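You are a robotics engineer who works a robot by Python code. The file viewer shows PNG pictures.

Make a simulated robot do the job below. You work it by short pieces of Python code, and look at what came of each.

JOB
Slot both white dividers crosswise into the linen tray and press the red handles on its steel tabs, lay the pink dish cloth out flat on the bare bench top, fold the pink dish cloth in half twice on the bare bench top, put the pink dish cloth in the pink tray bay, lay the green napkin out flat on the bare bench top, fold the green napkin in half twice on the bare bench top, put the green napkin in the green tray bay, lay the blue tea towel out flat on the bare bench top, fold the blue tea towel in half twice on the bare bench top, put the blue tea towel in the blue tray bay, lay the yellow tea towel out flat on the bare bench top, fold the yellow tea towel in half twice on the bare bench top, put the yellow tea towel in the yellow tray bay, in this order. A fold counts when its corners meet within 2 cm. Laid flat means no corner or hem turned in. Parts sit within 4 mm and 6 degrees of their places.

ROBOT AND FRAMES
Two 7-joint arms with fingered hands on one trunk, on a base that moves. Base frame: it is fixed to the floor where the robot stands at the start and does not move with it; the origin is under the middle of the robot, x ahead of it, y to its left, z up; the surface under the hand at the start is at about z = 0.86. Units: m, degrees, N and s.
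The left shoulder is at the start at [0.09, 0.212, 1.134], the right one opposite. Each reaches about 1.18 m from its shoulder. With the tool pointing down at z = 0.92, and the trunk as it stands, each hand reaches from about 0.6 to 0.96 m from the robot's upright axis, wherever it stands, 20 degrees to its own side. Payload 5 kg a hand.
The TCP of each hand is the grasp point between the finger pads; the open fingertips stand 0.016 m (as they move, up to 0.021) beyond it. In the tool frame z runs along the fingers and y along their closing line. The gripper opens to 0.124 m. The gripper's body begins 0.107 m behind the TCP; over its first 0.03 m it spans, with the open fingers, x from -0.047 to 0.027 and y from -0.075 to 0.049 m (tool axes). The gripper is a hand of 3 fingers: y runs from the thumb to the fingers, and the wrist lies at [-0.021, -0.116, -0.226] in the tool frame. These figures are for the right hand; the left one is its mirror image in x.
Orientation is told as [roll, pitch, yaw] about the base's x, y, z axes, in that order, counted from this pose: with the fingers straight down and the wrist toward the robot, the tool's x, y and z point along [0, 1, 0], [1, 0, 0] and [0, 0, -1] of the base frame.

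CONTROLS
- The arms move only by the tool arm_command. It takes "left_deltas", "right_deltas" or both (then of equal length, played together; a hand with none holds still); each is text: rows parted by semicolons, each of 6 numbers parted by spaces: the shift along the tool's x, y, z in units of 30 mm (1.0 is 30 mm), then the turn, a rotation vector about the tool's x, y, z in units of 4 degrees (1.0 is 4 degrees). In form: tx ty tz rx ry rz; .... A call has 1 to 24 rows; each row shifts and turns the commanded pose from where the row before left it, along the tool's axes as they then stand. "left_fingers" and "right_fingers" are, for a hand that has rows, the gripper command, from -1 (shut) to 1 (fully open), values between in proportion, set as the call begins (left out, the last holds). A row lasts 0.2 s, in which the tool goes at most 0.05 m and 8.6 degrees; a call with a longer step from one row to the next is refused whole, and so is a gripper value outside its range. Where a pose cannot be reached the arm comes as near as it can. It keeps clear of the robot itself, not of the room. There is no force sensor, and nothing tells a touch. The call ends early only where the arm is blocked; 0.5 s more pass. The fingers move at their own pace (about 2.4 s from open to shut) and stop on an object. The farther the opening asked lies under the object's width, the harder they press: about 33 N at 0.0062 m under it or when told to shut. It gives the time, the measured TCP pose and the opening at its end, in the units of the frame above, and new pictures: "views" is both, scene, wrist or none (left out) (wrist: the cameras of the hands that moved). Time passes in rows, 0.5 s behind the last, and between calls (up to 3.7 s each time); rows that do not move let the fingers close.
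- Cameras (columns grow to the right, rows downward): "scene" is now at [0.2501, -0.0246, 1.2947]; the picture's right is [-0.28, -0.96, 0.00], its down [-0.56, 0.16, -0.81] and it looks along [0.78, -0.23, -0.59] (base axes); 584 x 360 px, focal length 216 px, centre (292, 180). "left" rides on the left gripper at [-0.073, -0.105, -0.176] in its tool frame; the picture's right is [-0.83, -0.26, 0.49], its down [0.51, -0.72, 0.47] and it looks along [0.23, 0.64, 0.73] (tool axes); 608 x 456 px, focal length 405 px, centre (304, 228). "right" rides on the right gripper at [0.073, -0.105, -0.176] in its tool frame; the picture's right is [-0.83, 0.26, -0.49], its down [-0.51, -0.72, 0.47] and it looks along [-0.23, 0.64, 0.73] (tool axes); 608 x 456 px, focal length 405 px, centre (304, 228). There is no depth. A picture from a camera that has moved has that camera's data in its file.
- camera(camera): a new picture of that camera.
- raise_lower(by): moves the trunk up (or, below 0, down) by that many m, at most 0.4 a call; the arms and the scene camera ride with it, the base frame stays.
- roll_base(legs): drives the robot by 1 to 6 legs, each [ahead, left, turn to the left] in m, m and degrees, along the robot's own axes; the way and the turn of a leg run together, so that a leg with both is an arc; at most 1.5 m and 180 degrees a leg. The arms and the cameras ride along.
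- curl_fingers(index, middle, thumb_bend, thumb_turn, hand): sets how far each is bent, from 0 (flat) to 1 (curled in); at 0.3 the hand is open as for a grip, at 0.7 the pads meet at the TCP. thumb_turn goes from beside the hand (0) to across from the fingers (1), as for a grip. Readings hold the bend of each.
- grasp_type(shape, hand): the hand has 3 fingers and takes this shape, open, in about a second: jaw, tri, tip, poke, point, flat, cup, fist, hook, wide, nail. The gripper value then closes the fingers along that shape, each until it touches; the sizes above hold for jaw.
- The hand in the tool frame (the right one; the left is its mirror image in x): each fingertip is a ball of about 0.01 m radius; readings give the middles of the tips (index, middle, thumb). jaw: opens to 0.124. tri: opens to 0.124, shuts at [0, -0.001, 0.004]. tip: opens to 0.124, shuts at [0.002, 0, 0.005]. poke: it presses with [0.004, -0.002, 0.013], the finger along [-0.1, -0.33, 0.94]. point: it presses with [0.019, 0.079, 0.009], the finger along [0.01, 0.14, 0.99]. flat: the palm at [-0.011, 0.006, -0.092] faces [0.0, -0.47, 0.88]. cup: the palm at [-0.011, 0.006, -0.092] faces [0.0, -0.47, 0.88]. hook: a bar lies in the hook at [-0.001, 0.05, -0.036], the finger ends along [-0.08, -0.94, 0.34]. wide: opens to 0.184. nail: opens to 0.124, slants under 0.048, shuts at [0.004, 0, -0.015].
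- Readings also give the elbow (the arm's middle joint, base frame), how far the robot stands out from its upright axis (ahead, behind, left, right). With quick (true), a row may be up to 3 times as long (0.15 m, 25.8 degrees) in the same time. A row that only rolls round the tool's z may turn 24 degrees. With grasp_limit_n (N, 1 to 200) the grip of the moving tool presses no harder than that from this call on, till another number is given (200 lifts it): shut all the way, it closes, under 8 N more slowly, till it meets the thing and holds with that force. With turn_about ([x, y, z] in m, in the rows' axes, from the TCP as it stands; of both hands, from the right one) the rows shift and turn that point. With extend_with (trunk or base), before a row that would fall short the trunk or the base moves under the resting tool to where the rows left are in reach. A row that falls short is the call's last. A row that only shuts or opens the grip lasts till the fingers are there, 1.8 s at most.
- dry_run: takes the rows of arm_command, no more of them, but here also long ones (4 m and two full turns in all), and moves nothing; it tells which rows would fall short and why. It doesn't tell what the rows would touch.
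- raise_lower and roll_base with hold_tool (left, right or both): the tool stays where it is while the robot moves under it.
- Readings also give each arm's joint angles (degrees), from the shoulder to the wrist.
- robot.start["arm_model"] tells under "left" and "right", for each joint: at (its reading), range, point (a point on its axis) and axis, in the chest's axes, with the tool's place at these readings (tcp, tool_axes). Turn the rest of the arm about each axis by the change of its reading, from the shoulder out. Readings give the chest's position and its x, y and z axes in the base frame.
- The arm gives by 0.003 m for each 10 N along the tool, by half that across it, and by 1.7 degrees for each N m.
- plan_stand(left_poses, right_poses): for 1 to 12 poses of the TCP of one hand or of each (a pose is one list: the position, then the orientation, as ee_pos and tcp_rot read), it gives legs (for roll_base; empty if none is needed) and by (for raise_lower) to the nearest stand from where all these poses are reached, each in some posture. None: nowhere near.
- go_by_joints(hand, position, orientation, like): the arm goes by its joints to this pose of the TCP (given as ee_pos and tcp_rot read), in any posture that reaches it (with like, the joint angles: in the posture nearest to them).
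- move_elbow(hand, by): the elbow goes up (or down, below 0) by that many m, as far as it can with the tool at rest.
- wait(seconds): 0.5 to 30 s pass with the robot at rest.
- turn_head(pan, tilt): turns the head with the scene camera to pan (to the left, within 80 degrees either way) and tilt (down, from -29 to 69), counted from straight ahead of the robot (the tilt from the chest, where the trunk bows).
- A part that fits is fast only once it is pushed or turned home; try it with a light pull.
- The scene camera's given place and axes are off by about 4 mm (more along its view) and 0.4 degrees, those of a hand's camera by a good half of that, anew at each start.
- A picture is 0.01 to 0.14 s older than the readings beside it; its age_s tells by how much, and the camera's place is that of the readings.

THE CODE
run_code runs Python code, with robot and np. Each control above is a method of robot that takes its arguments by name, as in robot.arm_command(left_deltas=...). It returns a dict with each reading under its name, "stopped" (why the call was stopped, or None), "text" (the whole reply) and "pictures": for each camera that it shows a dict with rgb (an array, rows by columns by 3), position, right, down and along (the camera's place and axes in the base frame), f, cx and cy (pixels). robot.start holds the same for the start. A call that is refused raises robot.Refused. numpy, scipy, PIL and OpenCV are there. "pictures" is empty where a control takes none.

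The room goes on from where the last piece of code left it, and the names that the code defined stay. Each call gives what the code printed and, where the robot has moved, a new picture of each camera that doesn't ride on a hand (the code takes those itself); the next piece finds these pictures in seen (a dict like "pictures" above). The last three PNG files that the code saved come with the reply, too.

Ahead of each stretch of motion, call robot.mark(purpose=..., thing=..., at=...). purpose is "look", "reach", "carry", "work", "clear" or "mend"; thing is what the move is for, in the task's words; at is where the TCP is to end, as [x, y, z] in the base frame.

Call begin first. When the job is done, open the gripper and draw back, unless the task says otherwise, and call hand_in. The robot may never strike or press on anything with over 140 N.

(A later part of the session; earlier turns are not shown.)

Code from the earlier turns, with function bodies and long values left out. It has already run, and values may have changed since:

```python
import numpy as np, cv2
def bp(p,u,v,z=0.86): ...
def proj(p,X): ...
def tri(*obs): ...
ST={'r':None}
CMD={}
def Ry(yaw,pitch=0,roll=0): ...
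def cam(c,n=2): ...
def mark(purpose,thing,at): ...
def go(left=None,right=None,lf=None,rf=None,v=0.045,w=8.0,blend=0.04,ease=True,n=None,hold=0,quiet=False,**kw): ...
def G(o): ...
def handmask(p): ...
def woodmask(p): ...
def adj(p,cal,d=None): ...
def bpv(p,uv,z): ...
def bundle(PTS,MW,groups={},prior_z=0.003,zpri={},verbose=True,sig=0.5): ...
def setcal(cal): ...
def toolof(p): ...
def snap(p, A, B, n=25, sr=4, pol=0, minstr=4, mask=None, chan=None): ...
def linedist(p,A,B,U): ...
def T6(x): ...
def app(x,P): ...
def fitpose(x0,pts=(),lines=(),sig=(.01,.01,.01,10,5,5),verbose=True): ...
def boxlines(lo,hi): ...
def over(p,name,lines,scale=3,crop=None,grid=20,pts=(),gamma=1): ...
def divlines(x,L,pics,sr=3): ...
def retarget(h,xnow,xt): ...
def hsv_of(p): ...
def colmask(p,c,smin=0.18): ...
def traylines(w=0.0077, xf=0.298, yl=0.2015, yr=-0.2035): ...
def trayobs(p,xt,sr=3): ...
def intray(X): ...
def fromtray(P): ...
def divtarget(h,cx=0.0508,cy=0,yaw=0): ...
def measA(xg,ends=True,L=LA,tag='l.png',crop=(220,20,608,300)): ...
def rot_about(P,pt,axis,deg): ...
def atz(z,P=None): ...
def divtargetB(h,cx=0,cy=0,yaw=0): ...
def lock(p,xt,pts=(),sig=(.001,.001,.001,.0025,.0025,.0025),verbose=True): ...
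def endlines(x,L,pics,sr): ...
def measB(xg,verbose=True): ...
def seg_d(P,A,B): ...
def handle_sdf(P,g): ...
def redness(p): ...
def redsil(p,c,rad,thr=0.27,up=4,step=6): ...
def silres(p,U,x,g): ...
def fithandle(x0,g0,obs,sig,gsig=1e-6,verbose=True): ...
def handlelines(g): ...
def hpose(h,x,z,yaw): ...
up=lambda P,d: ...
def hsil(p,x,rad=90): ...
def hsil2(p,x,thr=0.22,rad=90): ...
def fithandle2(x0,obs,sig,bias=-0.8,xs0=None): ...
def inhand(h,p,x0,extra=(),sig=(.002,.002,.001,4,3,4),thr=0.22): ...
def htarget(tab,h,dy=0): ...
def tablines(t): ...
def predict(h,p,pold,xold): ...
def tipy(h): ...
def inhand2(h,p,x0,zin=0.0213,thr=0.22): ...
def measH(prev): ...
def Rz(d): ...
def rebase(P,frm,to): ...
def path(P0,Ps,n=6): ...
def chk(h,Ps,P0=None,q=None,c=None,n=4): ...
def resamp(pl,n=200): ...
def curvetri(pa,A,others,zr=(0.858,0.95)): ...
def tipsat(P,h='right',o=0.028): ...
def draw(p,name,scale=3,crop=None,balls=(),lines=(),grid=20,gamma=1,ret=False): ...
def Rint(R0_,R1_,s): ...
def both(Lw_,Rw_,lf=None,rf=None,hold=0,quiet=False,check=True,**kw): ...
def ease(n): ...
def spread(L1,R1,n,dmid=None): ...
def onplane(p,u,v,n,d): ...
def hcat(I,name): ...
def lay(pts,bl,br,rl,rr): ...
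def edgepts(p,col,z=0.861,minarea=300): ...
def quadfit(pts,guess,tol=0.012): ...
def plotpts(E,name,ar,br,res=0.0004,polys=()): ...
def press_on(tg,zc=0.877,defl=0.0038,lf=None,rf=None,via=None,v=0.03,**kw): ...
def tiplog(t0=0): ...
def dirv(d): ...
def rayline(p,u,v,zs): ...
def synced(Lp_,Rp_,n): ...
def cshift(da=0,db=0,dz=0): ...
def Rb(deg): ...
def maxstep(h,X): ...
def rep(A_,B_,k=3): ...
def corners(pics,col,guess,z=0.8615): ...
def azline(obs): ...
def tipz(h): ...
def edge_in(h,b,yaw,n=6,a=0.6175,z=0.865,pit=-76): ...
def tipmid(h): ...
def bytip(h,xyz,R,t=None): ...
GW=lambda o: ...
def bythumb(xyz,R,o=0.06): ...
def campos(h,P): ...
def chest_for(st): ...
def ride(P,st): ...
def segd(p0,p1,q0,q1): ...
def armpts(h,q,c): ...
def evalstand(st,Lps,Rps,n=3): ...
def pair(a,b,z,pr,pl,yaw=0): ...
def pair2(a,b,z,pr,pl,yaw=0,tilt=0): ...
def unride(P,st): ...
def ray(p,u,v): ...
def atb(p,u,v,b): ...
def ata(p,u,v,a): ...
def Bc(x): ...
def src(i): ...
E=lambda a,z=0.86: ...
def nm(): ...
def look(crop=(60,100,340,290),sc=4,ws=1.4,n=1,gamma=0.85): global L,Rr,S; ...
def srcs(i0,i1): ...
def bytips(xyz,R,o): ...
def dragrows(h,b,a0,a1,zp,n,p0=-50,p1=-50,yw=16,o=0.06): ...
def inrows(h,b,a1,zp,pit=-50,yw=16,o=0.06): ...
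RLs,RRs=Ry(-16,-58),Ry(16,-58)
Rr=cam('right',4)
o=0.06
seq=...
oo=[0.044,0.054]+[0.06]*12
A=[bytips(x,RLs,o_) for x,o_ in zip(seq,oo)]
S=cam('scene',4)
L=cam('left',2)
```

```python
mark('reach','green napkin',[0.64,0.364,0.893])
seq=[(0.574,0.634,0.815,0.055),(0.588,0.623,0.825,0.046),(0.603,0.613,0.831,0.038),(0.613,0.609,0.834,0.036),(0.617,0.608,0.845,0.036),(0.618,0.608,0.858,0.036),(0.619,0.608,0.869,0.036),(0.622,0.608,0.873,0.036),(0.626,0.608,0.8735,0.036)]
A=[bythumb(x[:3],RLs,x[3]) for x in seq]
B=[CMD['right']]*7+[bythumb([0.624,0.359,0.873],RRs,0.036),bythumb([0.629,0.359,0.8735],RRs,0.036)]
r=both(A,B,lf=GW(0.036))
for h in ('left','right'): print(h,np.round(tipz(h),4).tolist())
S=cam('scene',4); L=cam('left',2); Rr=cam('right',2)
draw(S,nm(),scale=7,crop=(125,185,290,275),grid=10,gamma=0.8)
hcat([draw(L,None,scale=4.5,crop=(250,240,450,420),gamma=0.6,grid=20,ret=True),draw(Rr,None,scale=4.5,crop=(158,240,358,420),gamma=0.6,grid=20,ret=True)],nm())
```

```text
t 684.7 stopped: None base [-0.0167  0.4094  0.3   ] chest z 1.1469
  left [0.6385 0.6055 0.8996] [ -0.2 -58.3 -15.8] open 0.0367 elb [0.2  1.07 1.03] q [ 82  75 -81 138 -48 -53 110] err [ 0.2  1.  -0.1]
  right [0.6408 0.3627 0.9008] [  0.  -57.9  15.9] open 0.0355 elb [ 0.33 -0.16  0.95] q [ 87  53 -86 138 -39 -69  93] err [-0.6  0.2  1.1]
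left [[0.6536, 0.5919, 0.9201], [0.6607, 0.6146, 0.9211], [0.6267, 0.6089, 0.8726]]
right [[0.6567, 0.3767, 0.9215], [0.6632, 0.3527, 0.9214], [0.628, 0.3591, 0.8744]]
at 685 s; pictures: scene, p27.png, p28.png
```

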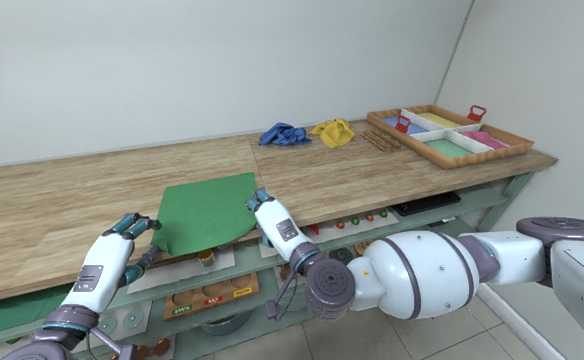

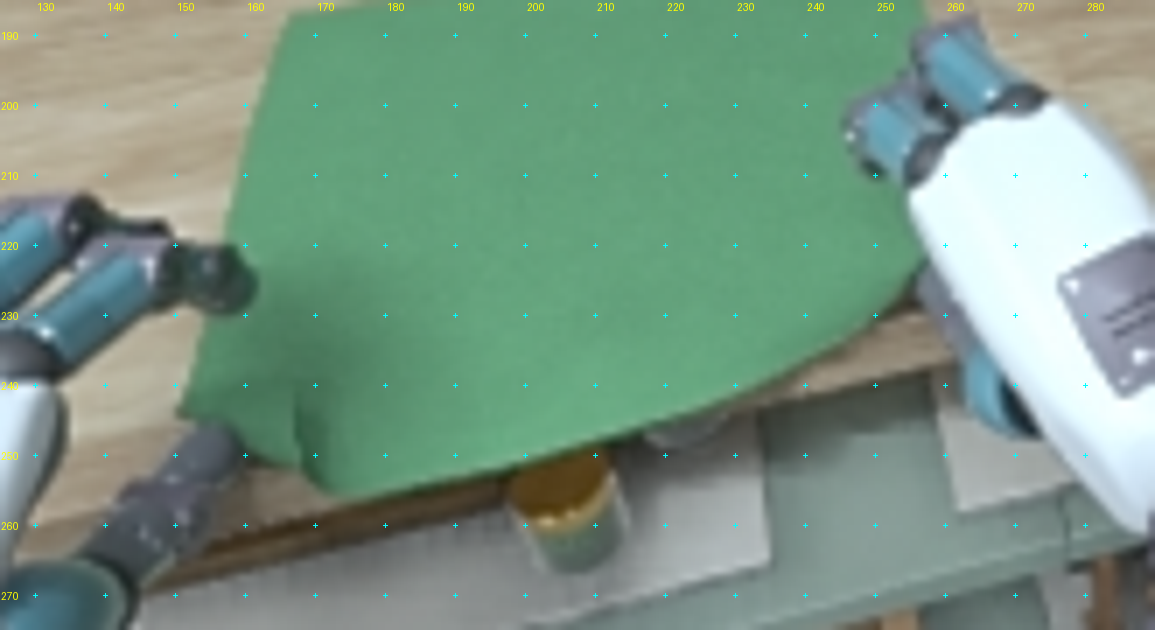

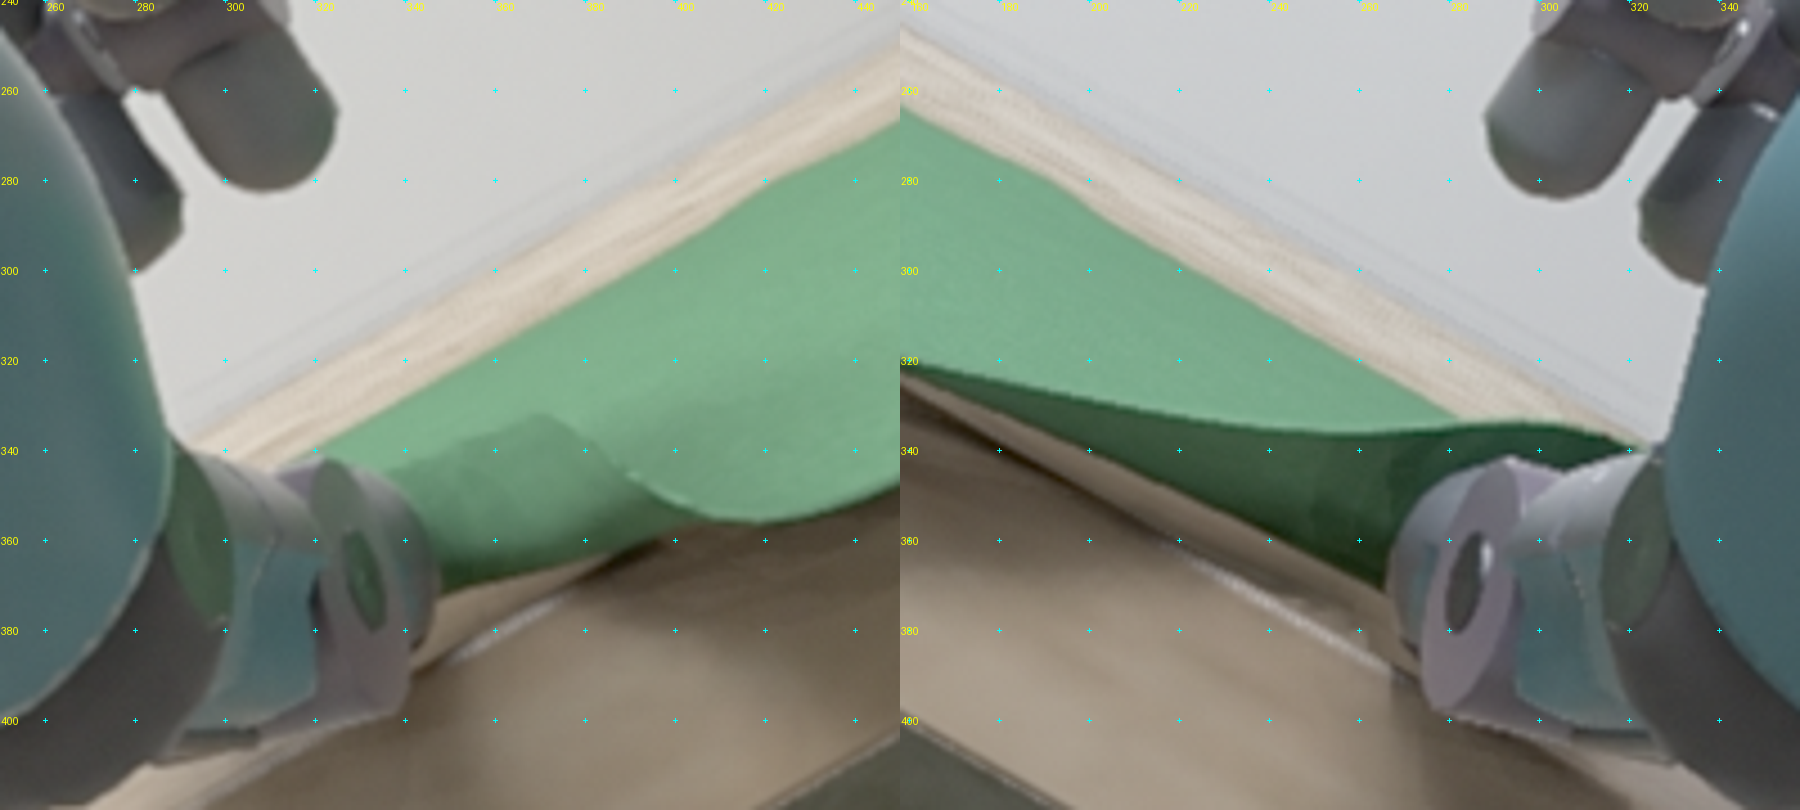

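```python
o=0.06
seq=[(0.647,0.602,0.917),(0.645,0.598,0.908),(0.648,0.590,0.899),(0.653,0.582,0.894),(0.663,0.573,0.889),(0.677,0.568,0.883),(0.683,0.567,0.876),(0.680,0.570,0.8725),(0.670,0.579,0.872),(0.658,0.590,0.872),(0.645,0.601,0.872),(0.633,0.611,0.872),(0.622,0.619,0.871),(0.613,0.623,0.871),(0.608,0.622,0.880),(0.610,0.617,0.892)]
oo=[0.04,0.048,0.058]+[0.06]*13
A=[bytips(x,RLs,o_) for x,o_ in zip(seq,oo)]
RL5,RR5=Ry(-16,-65),Ry(16,-65)
A+=[bythumb([0.586,0.620,0.826],Rint(RLs,RL5,0.5),0.06),bythumb([0.600,0.612,0.825],RL5,0.06),bythumb([0.608,0.609,0.826],RL5,0.06)]
Bs=[(0.626,0.873,0),(0.621,0.871,0.2),(0.617,0.866,0.4),(0.615,0.858,0.6),(0.613,0.849,0.8),(0.613,0.840,1)]
B=[bythumb([a,0.359,z],Rint(RRs,RR5,f),0.036) for a,z,f in Bs]; B=[CMD['right']]*(len(A)-len(B))+B
print([np.round(tipsat(P,'left',o_)[2][[0,2]],3).tolist() for P,o_ in zip(A,oo)]); rep(A,B)
mark('mend','green napkin',A[-1][0])
r=both(A,B,lf=GW(o))
for h in ('left','right'): print(h,np.round(tipz(h),4).tolist())
S=cam('scene',4); L=cam('left',2); Rr=cam('right',2)
draw(S,nm(),scale=7,crop=(125,185,290,280),grid=10,gamma=0.8)
hcat([draw(L,None,scale=3.6,crop=(230,210,480,440),gamma=0.6,grid=20,ret=True),draw(Rr,None,scale=3.6,crop=(128,210,378,440),gamma=0.6,grid=20,ret=True)],nm())
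```

```text
[[0.615, 0.866], [0.609, 0.851], [0.607, 0.833], [0.611, 0.827], [0.621, 0.822], [0.635, 0.816], [0.641, 0.809], [0.638, 0.805], [0.628, 0.805], [0.616, 0.805], [0.603, 0.805], [0.591, 0.805], [0.58, 0.804], [0.571, 0.804], [0.566, 0.813], [0.568, 0.825]]
left step (np.float64(0.018), np.float64(3.5)) [[81, 75, -82, 139, -49, -53, 111], [79, 71, -83, 136, -52, -55, 110], [80, 67, -83, 132, -51, -55, 110], [78, 71, -84, 134, -55, -55, 113], [75, 77, -85, 137, -61, -55, 118], [76, 78, -84, 140, -59, -55, 116], [76, 72, -84, 134, -65, -58, 119], [76, 72, -84, 134, -65, -58, 119]] e 0.0002
right step (np.float64(0.009), np.float64(1.4)) [[87, 53, -86, 138, -39, -69, 93], [87, 53, -86, 138, -39, -69, 93], [87, 53, -86, 138, -39, -69, 93], [87, 53, -86, 138, -39, -69, 93], [87, 53, -86, 138, -39, -69, 93], [85, 53, -88, 138, -46, -69, 95], [81, 53, -89, 135, -57, -70, 100], [81, 53, -89, 135, -57, -70, 100]] e 0.0
t 689.0 stopped: None base [-0.0168  0.4094  0.3   ] chest z 1.1467
  left [0.622  0.6056 0.8636] [ -0.1 -65.  -15.7] open 0.0595 elb [0.2  1.07 1.01] q [ 78  72 -86 134 -66 -59 120] err [ 0.   0.7 -0.8]
  right [0.619  0.3632 0.8681] [  0.3 -65.1  15.9] open 0.0355 elb [ 0.31 -0.16  0.92] q [ 81  52 -90 135 -57 -70 100] err [-3.2  1.6  0.5]
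left [[0.6403, 0.5918, 0.8969], [0.6469, 0.6146, 0.8978], [0.6088, 0.6095, 0.8256]]
right [[0.6322, 0.3764, 0.8911], [0.6389, 0.3524, 0.8909], [0.6102, 0.3607, 0.8397]]
at 689 s; pictures: scene, p29.png, p30.png
```

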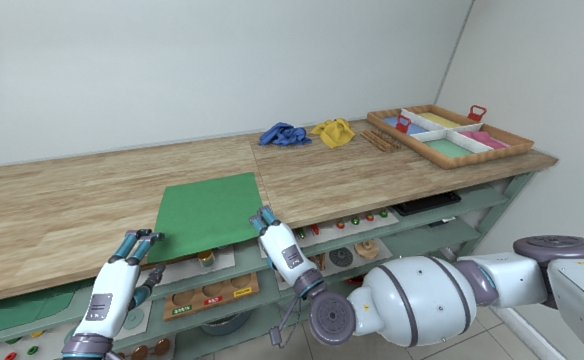

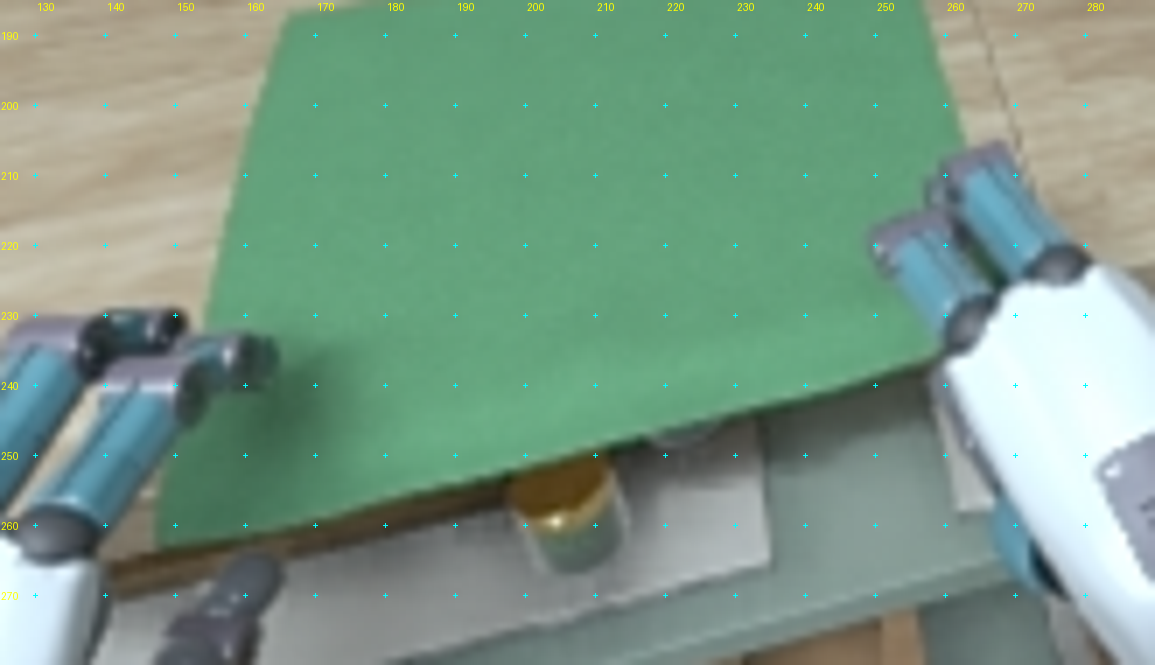

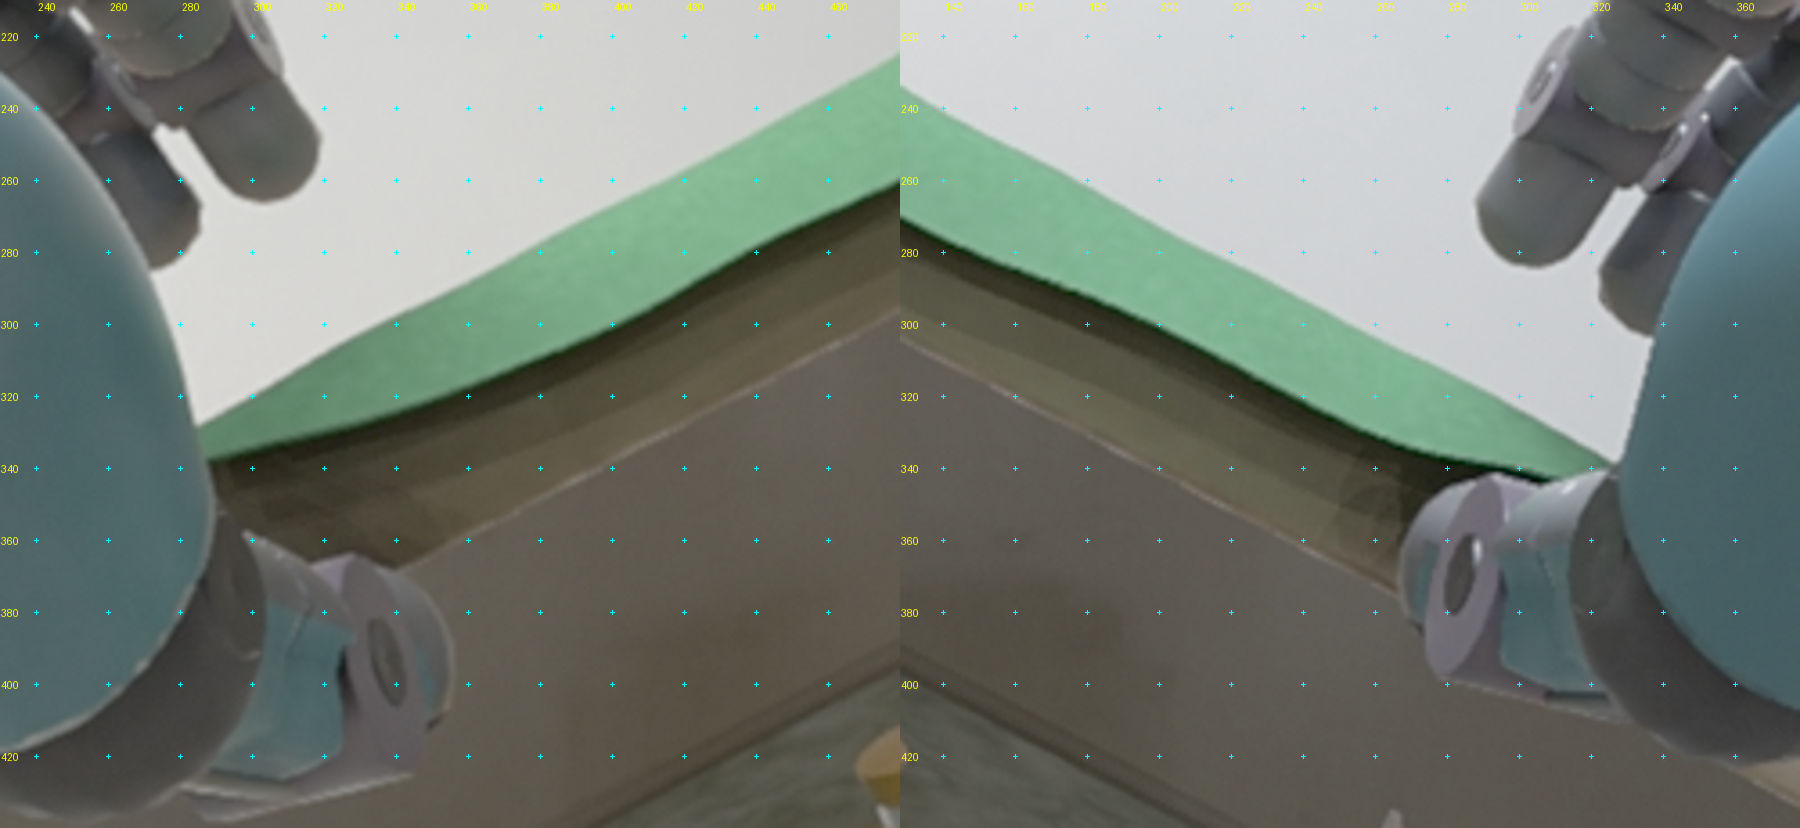

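```python
mark('reach','green napkin',[0.622,0.363,0.867])
L0,R0=CMD['left'],CMD['right']
r=both([(L0[0]+[-0.0005,0,0.002],L0[1])],[(R0[0]+[0.002,0,-0.001],R0[1])],lf=-1,rf=-1,hold=8,grasp_limit_n=12)
for h in ('left','right'): print(h,np.round(tipz(h),4).tolist(),ST['r'][h+'_bend'])
S=cam('scene',2); L=cam('left',2); Rr=cam('right',2)
hcat([draw(L,None,scale=4.5,crop=(250,230,450,410),gamma=0.6,grid=20,ret=True),draw(Rr,None,scale=4.5,crop=(158,230,358,410),gamma=0.6,grid=20,ret=True)],nm())
```

```text
t 691.3 stopped: None base [-0.0169  0.4095  0.3   ] chest z 1.1478
  left [0.6194 0.6066 0.8657] [ -0.3 -64.9 -15.6] open 0.0029 elb [0.19 1.07 1.01] q [ 78  73 -86 134 -65 -59 120] err [-2.1  1.6 -0.7]
  right [0.6192 0.3635 0.8686] [  0.3 -65.1  15.8] open 0.0 elb [ 0.31 -0.16  0.92] q [ 81  52 -90 135 -57 -70 100] err [-4.9  1.8  2. ]
left [[0.6263, 0.5962, 0.8737], [0.6301, 0.6193, 0.8693], [0.6153, 0.607, 0.8465]] [0.69, 0.71, 0.67, 1.0]
right [[0.6237, 0.3728, 0.8713], [0.6306, 0.3502, 0.8702], [0.619, 0.3634, 0.858]] [0.7, 0.71, 0.7, 1.0]
at 692 s; pictures: scene, p31.png
```

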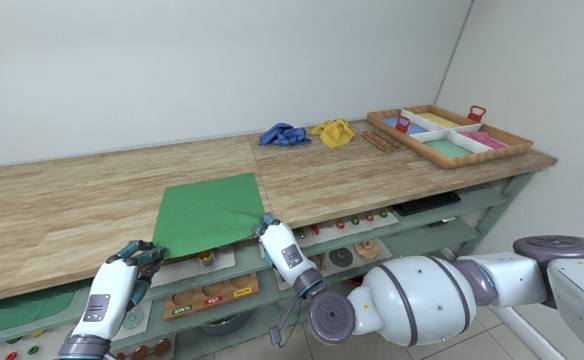

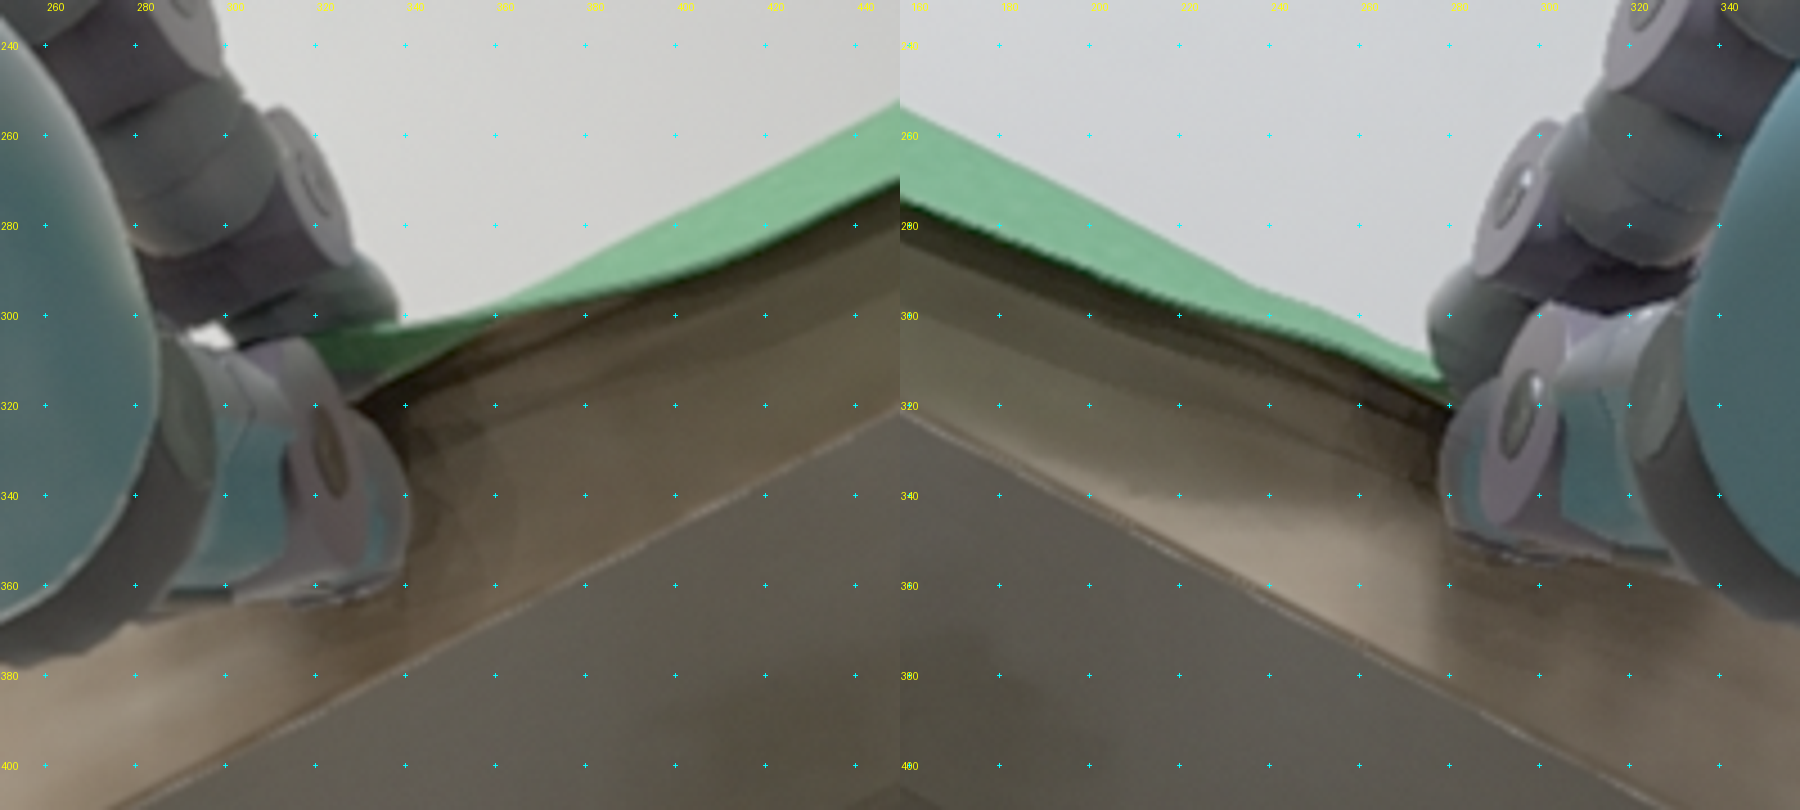

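```python
L0,R0=CMD['left'],CMD['right']
r=both([(L0[0]+[-0.004,0,0.003],L0[1]),(L0[0]+[-0.005,0,0.006],L0[1])],[(R0[0]+[-0.002,0,0.002],R0[1]),(R0[0]+[-0.003,0,0.005],R0[1])],hold=2,grasp_limit_n=12)
for h in ('left','right'): print(h,np.round(tipz(h),4).tolist(),ST['r'][h+'_bend'])
S=cam('scene',2); L=cam('left',2); Rr=cam('right',2)
hcat([draw(L,None,scale=4.5,crop=(250,230,450,410),gamma=0.6,grid=20,ret=True),draw(Rr,None,scale=4.5,crop=(158,230,358,410),gamma=0.6,grid=20,ret=True)],nm())
draw(S,nm(),scale=7,crop=(125,155,290,280),grid=10,gamma=0.8)
Q=corners([S],'green',[(0.61,0.628),(0.61,0.336),(0.90,0.335),(0.90,0.628)])
```

```text
t 693.3 stopped: None base [-0.0167  0.4094  0.3   ] chest z 1.1484
  left [0.6163 0.6048 0.8721] [  0.1 -65.1 -16.1] open 0.0001 elb [0.19 1.07 1.01] q [ 78  73 -85 135 -65 -59 119] err [-0.3 -0.2 -0.3]
  right [0.6184 0.3639 0.8714] [  0.2 -65.1  15.8] open 0.0 elb [ 0.31 -0.16  0.92] q [ 81  53 -89 135 -56 -70 100] err [-2.8  2.2 -0.2]
left [[0.6194, 0.5947, 0.873], [0.6282, 0.6187, 0.8741], [0.6155, 0.6051, 0.8591]] [0.7, 0.71, 0.7, 1.0]
right [[0.6208, 0.3736, 0.8714], [0.6275, 0.3495, 0.8711], [0.6185, 0.3629, 0.8594]] [0.7, 0.71, 0.7, 1.0]
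[[0.6074, 0.6295], [0.5957, 0.3375], [0.8978, 0.3406], [0.8917, 0.6344]] [np.int64(41), np.int64(37), np.int64(84), np.int64(51)] sides [0.292 0.302 0.294 0.284]
at 693 s; pictures: scene, p32.png, p33.png
```

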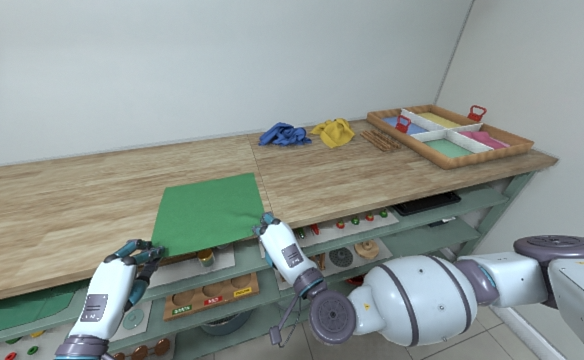

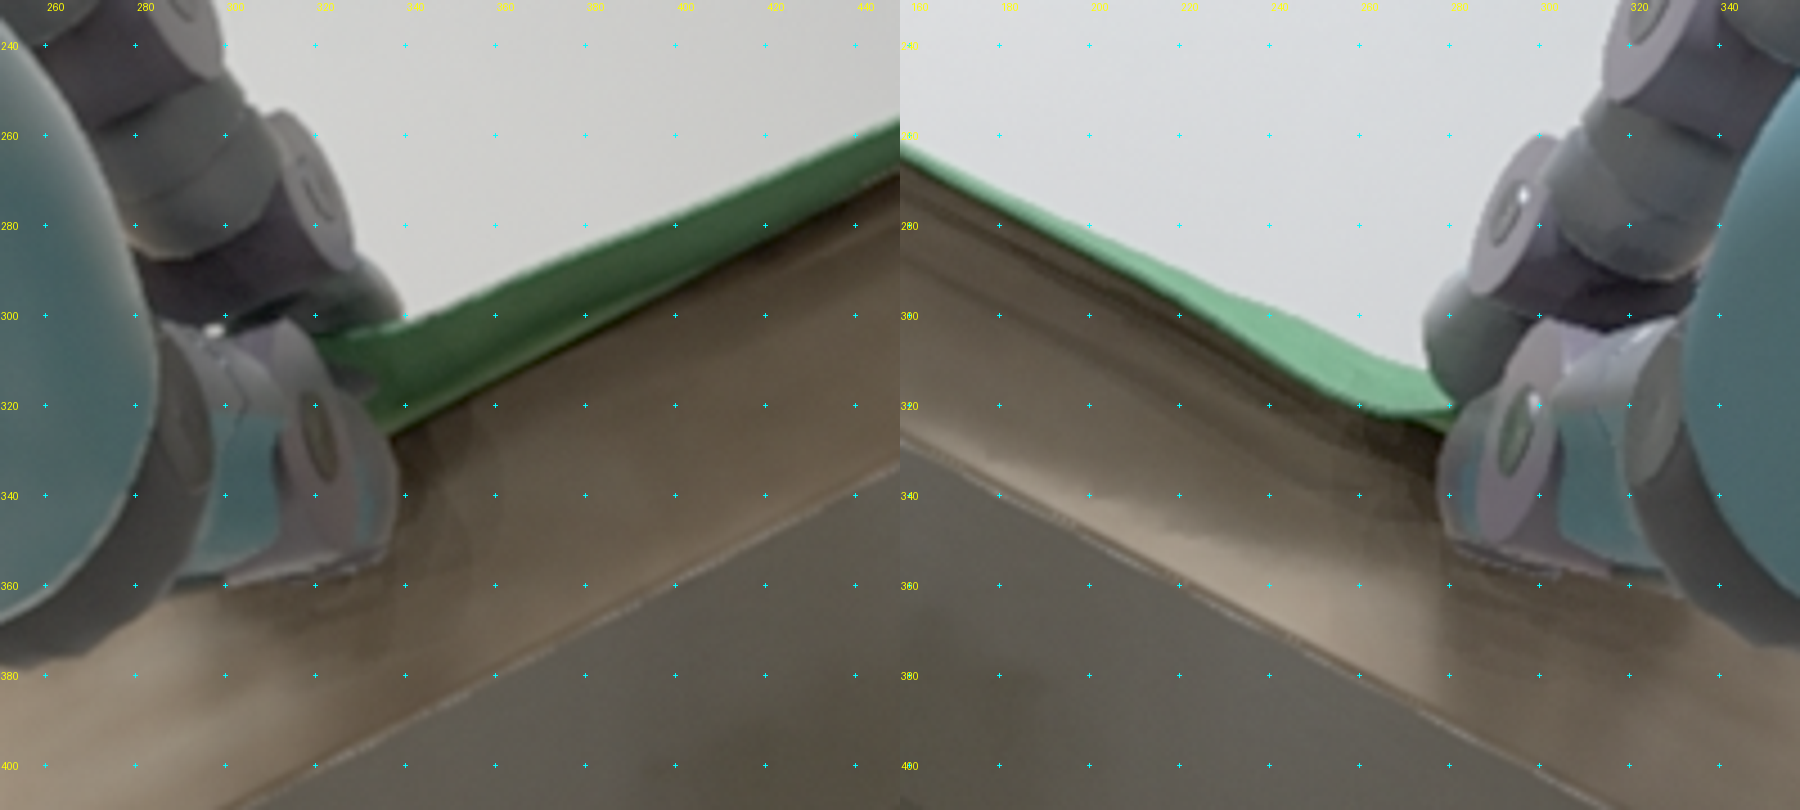

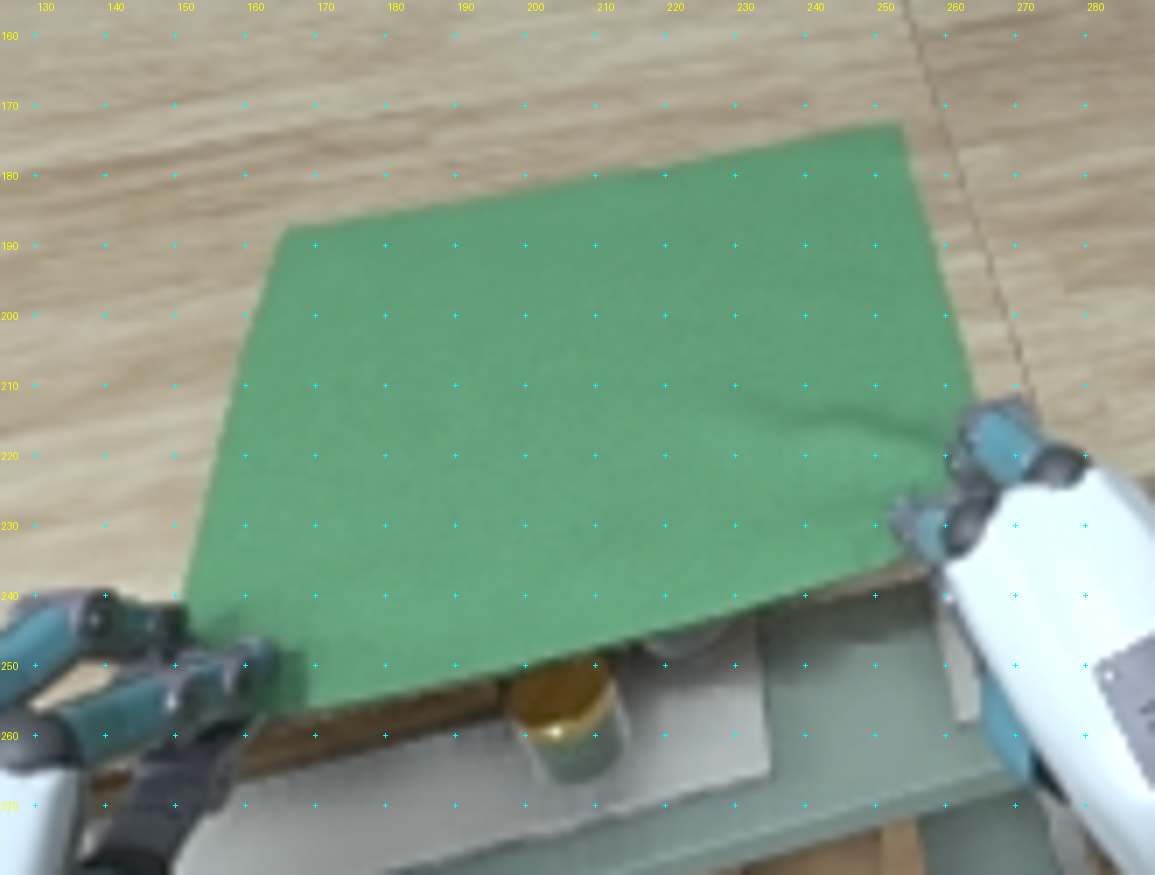

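```python
GF=Q.copy()
mark('work','green napkin',[0.866,0.3635,0.902])
pts=[(0.626,0.895),(0.668,0.934),(0.745,0.964),(0.812,0.941),(0.853,0.903)]
pit=[-60,-42,-16,6,21]; fr=[0.1,0.3,0.6,0.85,1]
Lp=[(np.array([a,0.605+0.005*f,z]),Ry(-16+6*f,p,-9*f)) for (a,z),p,f in zip(pts,pit,fr)]
Rp=[(np.array([a+0.004+0.008*f,0.3617+0.0015*f,z]),Ry(16-6*f,p,9*f)) for (a,z),p,f in zip(pts,pit,fr)]
A,B=synced(Lp,Rp,18); rep(A,B,6)
r=both(A,B)
look(crop=(120,130,300,260),sc=6,n=2)
```

```text
left step (np.float64(0.02), np.float64(6.4)) [[79, 74, -85, 136, -60, -57, 117], [106, 72, -81, 135, 14, -47, 79], [123, 53, -85, 102, 73, -63, 43], [123, 41, -87, 78, 88, -74, 31]] e 0.0001
right step (np.float64(0.021), np.float64(6.4)) [[83, 53, -89, 136, -52, -69, 98], [105, 51, -80, 134, 10, -68, 80], [119, 38, -80, 99, 65, -71, 55], [119, 27, -81, 74, 80, -78, 41]] e 0.0
t 697.6 stopped: None base [-0.0167  0.4094  0.3   ] chest z 1.1441
  left [0.8534 0.6138 0.904 ] [ -9.1  20.7 -10. ] open 0.0001 elb [0.46 0.91 1.13] q [123  41 -86  78  88 -75  31] err [0.4 3.8 1. ]
  right [0.863  0.3659 0.903 ] [ 9.2 21.3 10.1] open 0.0 elb [0.52 0.01 1.1 ] q [119  27 -79  74  80 -79  41] err [-2.   2.7  0. ]
at 698 s; pictures: scene, p34.png, p35.png
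```

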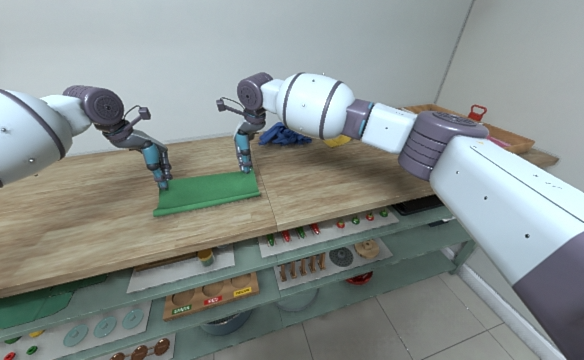

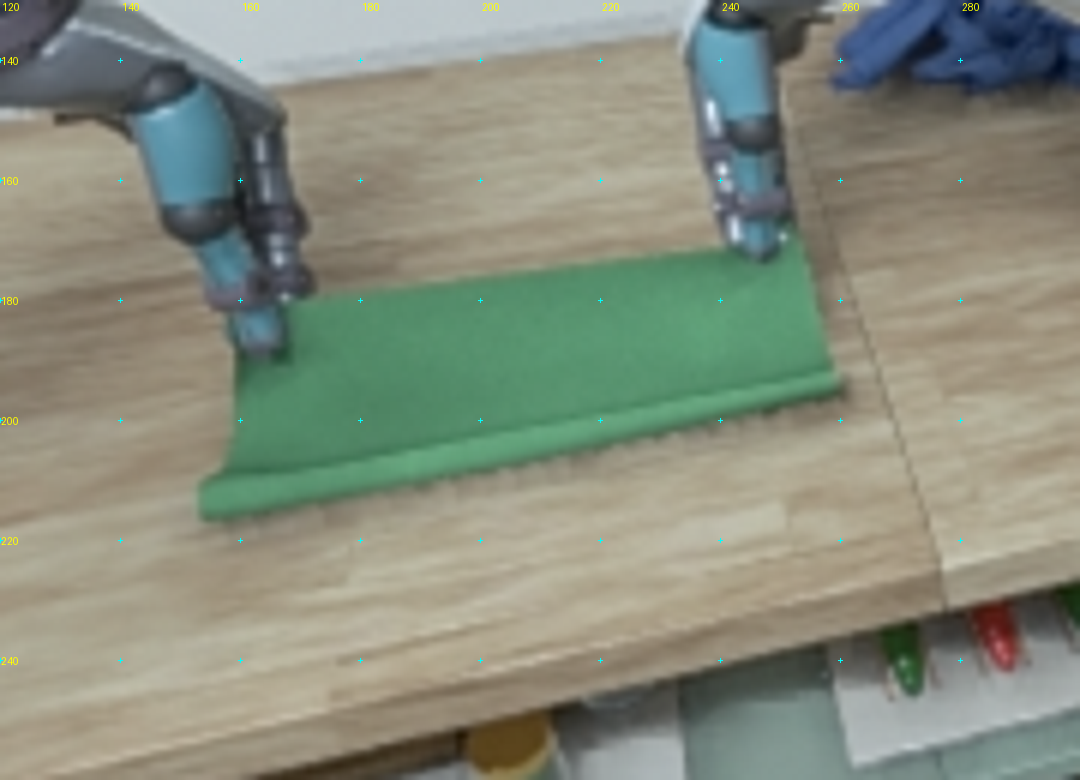

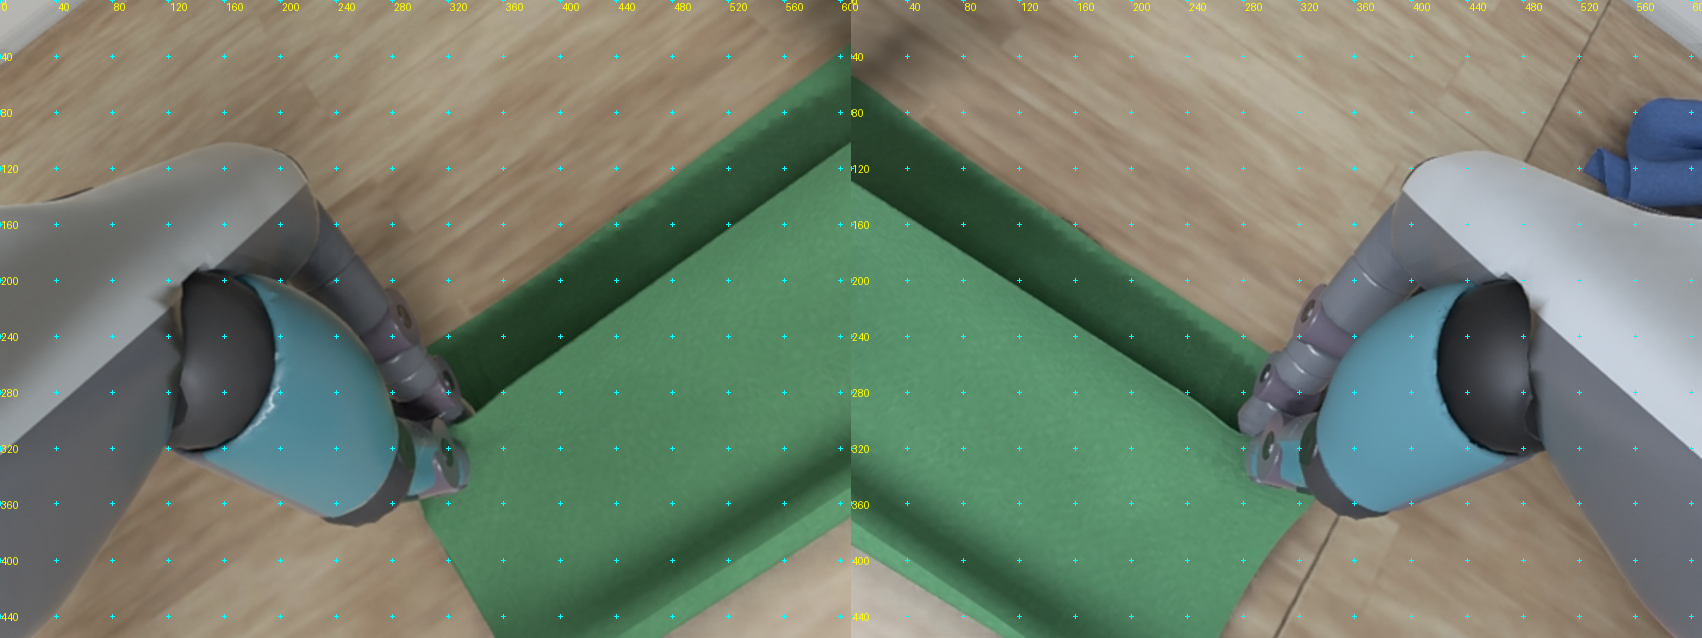

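```python
E_={'S':edgepts(S,'green',0.863),'L':edgepts(L,'green',0.863),'R':edgepts(Rr,'green',0.863)}
def tangent(p,u,v,r=0.008,zc=0.869):
    """front of a horizontal roll of radius r whose silhouette is at the pixel"""
    d=ray(p,u,v); n=np.array([d[2],0,-d[0]]); n/=np.linalg.norm(n); n*=-np.sign(n[0])  # outward normal toward the robot
    X=bp(p,u,v,zc+r*n[2]); return np.round([X[0]-r*n[0]-r,X[1]],4)
print('S crease',[tangent(S,u,v).tolist() for u,v in [(155,216.6),(200,207.8),(259,195.3)]])
print('L crease',[tangent(L,u/1.4,v/1.4).tolist() for u,v in [(660,637),(850,520)]])
print('R crease',[tangent(Rr,(u-851)/1.4,v/1.4).tolist() for u,v in [(852,542),(985,637)]])
print('far hem L',[np.round(bp(L,u/1.4,v/1.4,0.862),4)[:2].tolist() for u,v in [(430,347),(840,55)]],'R',[np.round(bp(Rr,(u-851)/1.4,v/1.4,0.862),4)[:2].tolist() for u,v in [(852,73),(1272,356)]])
print('top hem'); _=curvetri(S,[(176,179),(200,176),(230,172.5)],[(L,[(340,294),(470,200),(607,101)]),],(0.87,0.93))
```

```text
S crease [[0.7514, 0.6355], [0.7523, 0.5164], [0.7582, 0.3421]]
L crease [[0.753, 0.5826], [0.752, 0.5039]]
R crease [[0.7508, 0.4721], [0.7483, 0.4146]]
far hem L [[0.8962, 0.5959], [0.9004, 0.3705]] R [[0.8954, 0.6073], [0.8978, 0.3827]]
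top hem
(176, 179) [0.85  0.578 0.914] 0.5
(200, 176) [0.853 0.51  0.909] 0.4
(230, 172.5) [0.861 0.418 0.899] 6.8
at 698 s; pictures: none, as the robot has not moved
```

```python
go(left=[(np.array([0.862,0.609,0.899]),Ry(-10,21,-9))],right=[(np.array([0.874,0.3615,0.899]),Ry(10,21,9))],n=2,quiet=True)
mark('clear','green napkin',[0.874,0.36,0.955])
L0,R0=CMD['left'],CMD['right']
seq=[((0,0,0),20),((0,0,0),19),((0,0,0),17),((0,0,0.001),15),((0,0,0.001),14),((0.002,0,0.004),13),((0.004,0,0.014),11),((0.004,0,0.032),8),((0.0,0,0.055),4)]
both([(L0[0]+np.array(d),Ry(-10,p,-p*0.45)) for d,p in seq],[(R0[0]+np.array(d),Ry(10,p,p*0.45)) for d,p in seq],lf=GW(0.09),rf=G(0.09))
look(crop=(120,130,300,260),sc=6,n=2)
Q1=corners([S,L,Rr],'green',[(0.755,0.635),(0.755,0.341),(0.898,0.341),(0.896,0.635)],z=0.864)
```

```text
t 701.5 stopped: None base [-0.0167  0.4094  0.3   ] chest z 1.1474
  left [0.8592 0.611  0.9565] [ -2.2   3.7 -10. ] open 0.0905 elb [0.43 0.94 1.15] q [126  46 -87  91  73 -67  39] err [-2.8  2.   2.5]
  right [0.8702 0.3618 0.9564] [ 1.8  3.8 10. ] open 0.0922 elb [ 0.5  -0.03  1.13] q [122  32 -82  88  65 -73  48] err [-3.8  0.3  2.4]
[[0.7481, 0.6382], [0.7542, 0.3416], [0.898, 0.3396], [0.8914, 0.6345]] [np.int64(121), np.int64(130), np.int64(608), np.int64(103)] sides [0.297 0.144 0.295 0.143]
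at 702 s; pictures: scene, p36.png, p37.png
```

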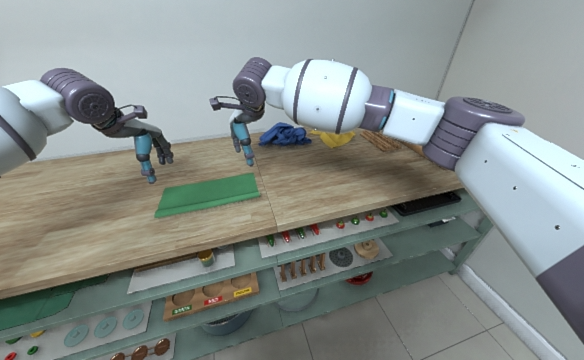

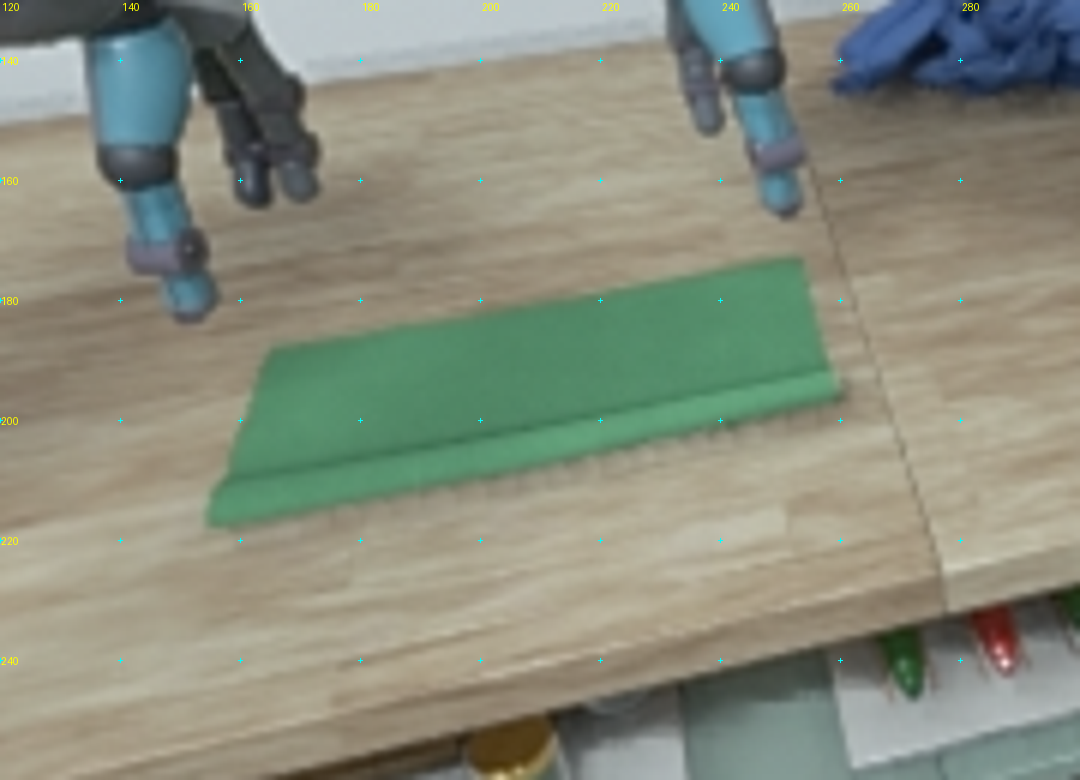

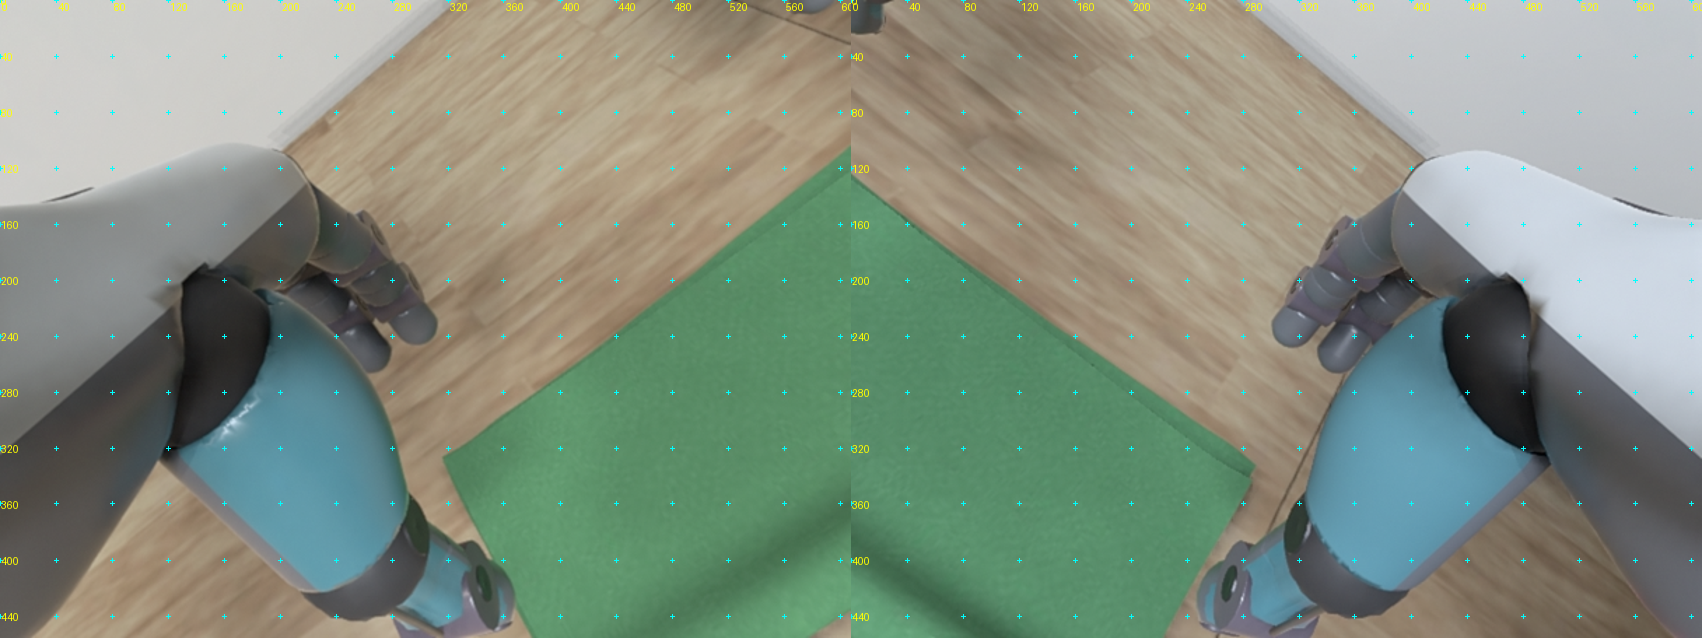

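```python
ctr=Q1.mean(0); print(ctr)
Rl=Ry(-88.7,0,0); T1=np.array([ctr[0]+0.002,ctr[1],0.870])
P0=CMD['left']
A=[(P0[0]*(1-s)+T1*s+[0,0,0.02*np.sin(np.pi*s**1.5)],Rint(P0[1],Rl,min(1,s*1.08))) for s in ease(14)]
Rp=[(np.array([0.75,0.29,0.975]),Ry(5,-15,12)),(np.array([0.635,0.23,0.925]),Ry(0,-45,22))]
_,B=synced(None,Rp,14); rep(A,B)
print([round(float(np.linalg.norm(campos('left',x)-campos('right',y))),3) for x,y in zip(A,B)])
mark('reach','green napkin',[ctr[0],ctr[1],0.852])
r=both(A,B,lf=1,rf=G(0.06))
print(np.round(tipz('left'),4).tolist())
look(crop=(120,110,300,260),sc=5,n=1)
```

```text
[0.8229 0.4885]
left step (np.float64(0.014), np.float64(7.6)) [[125, 46, -87, 91, 74, -65, 35], [123, 45, -85, 89, 83, -61, 15], [120, 43, -82, 85, 95, -61, -12], [117, 38, -79, 80, 105, -66, -38], [114, 35, -78, 75, 109, -71, -53], [114, 34, -78, 76, 109, -70, -53]] e 0.0002
right step (np.float64(0.024), np.float64(5.5)) [[122, 34, -81, 91, 64, -72, 50], [120, 43, -80, 105, 58, -69, 59], [115, 55, -78, 121, 47, -63, 70], [104, 67, -76, 135, 19, -54, 86], [89, 75, -75, 141, -13, -48, 104], [86, 76, -75, 141, -21, -48, 110]] e 0.0
[0.158, 0.173, 0.192, 0.215, 0.242, 0.271, 0.302, 0.337, 0.371, 0.405, 0.435, 0.462, 0.479, 0.488]
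t 705.6 stopped: None base [-0.0167  0.4094  0.3   ] chest z 1.1457
  left [0.8245 0.4914 0.8729] [  0.2   0.  -88.6] open 0.1837 elb [0.48 0.87 1.07] q [114  35 -78  76 109 -70 -52] err [-0.4  2.9  2.9]
  right [0.6331 0.23   0.9261] [ 22.  -44.9  -0.1] open 0.0599 elb [ 0.2  -0.26  1.05] q [ 86  76 -76 142 -21 -48 109] err [-1.9  0.   1.1]
[[0.8178, 0.3903, 0.8914], [0.8433, 0.3897, 0.8909], [0.822, 0.5937, 0.8919]]
at 706 s; pictures: scene, p38.png, p39.png
```

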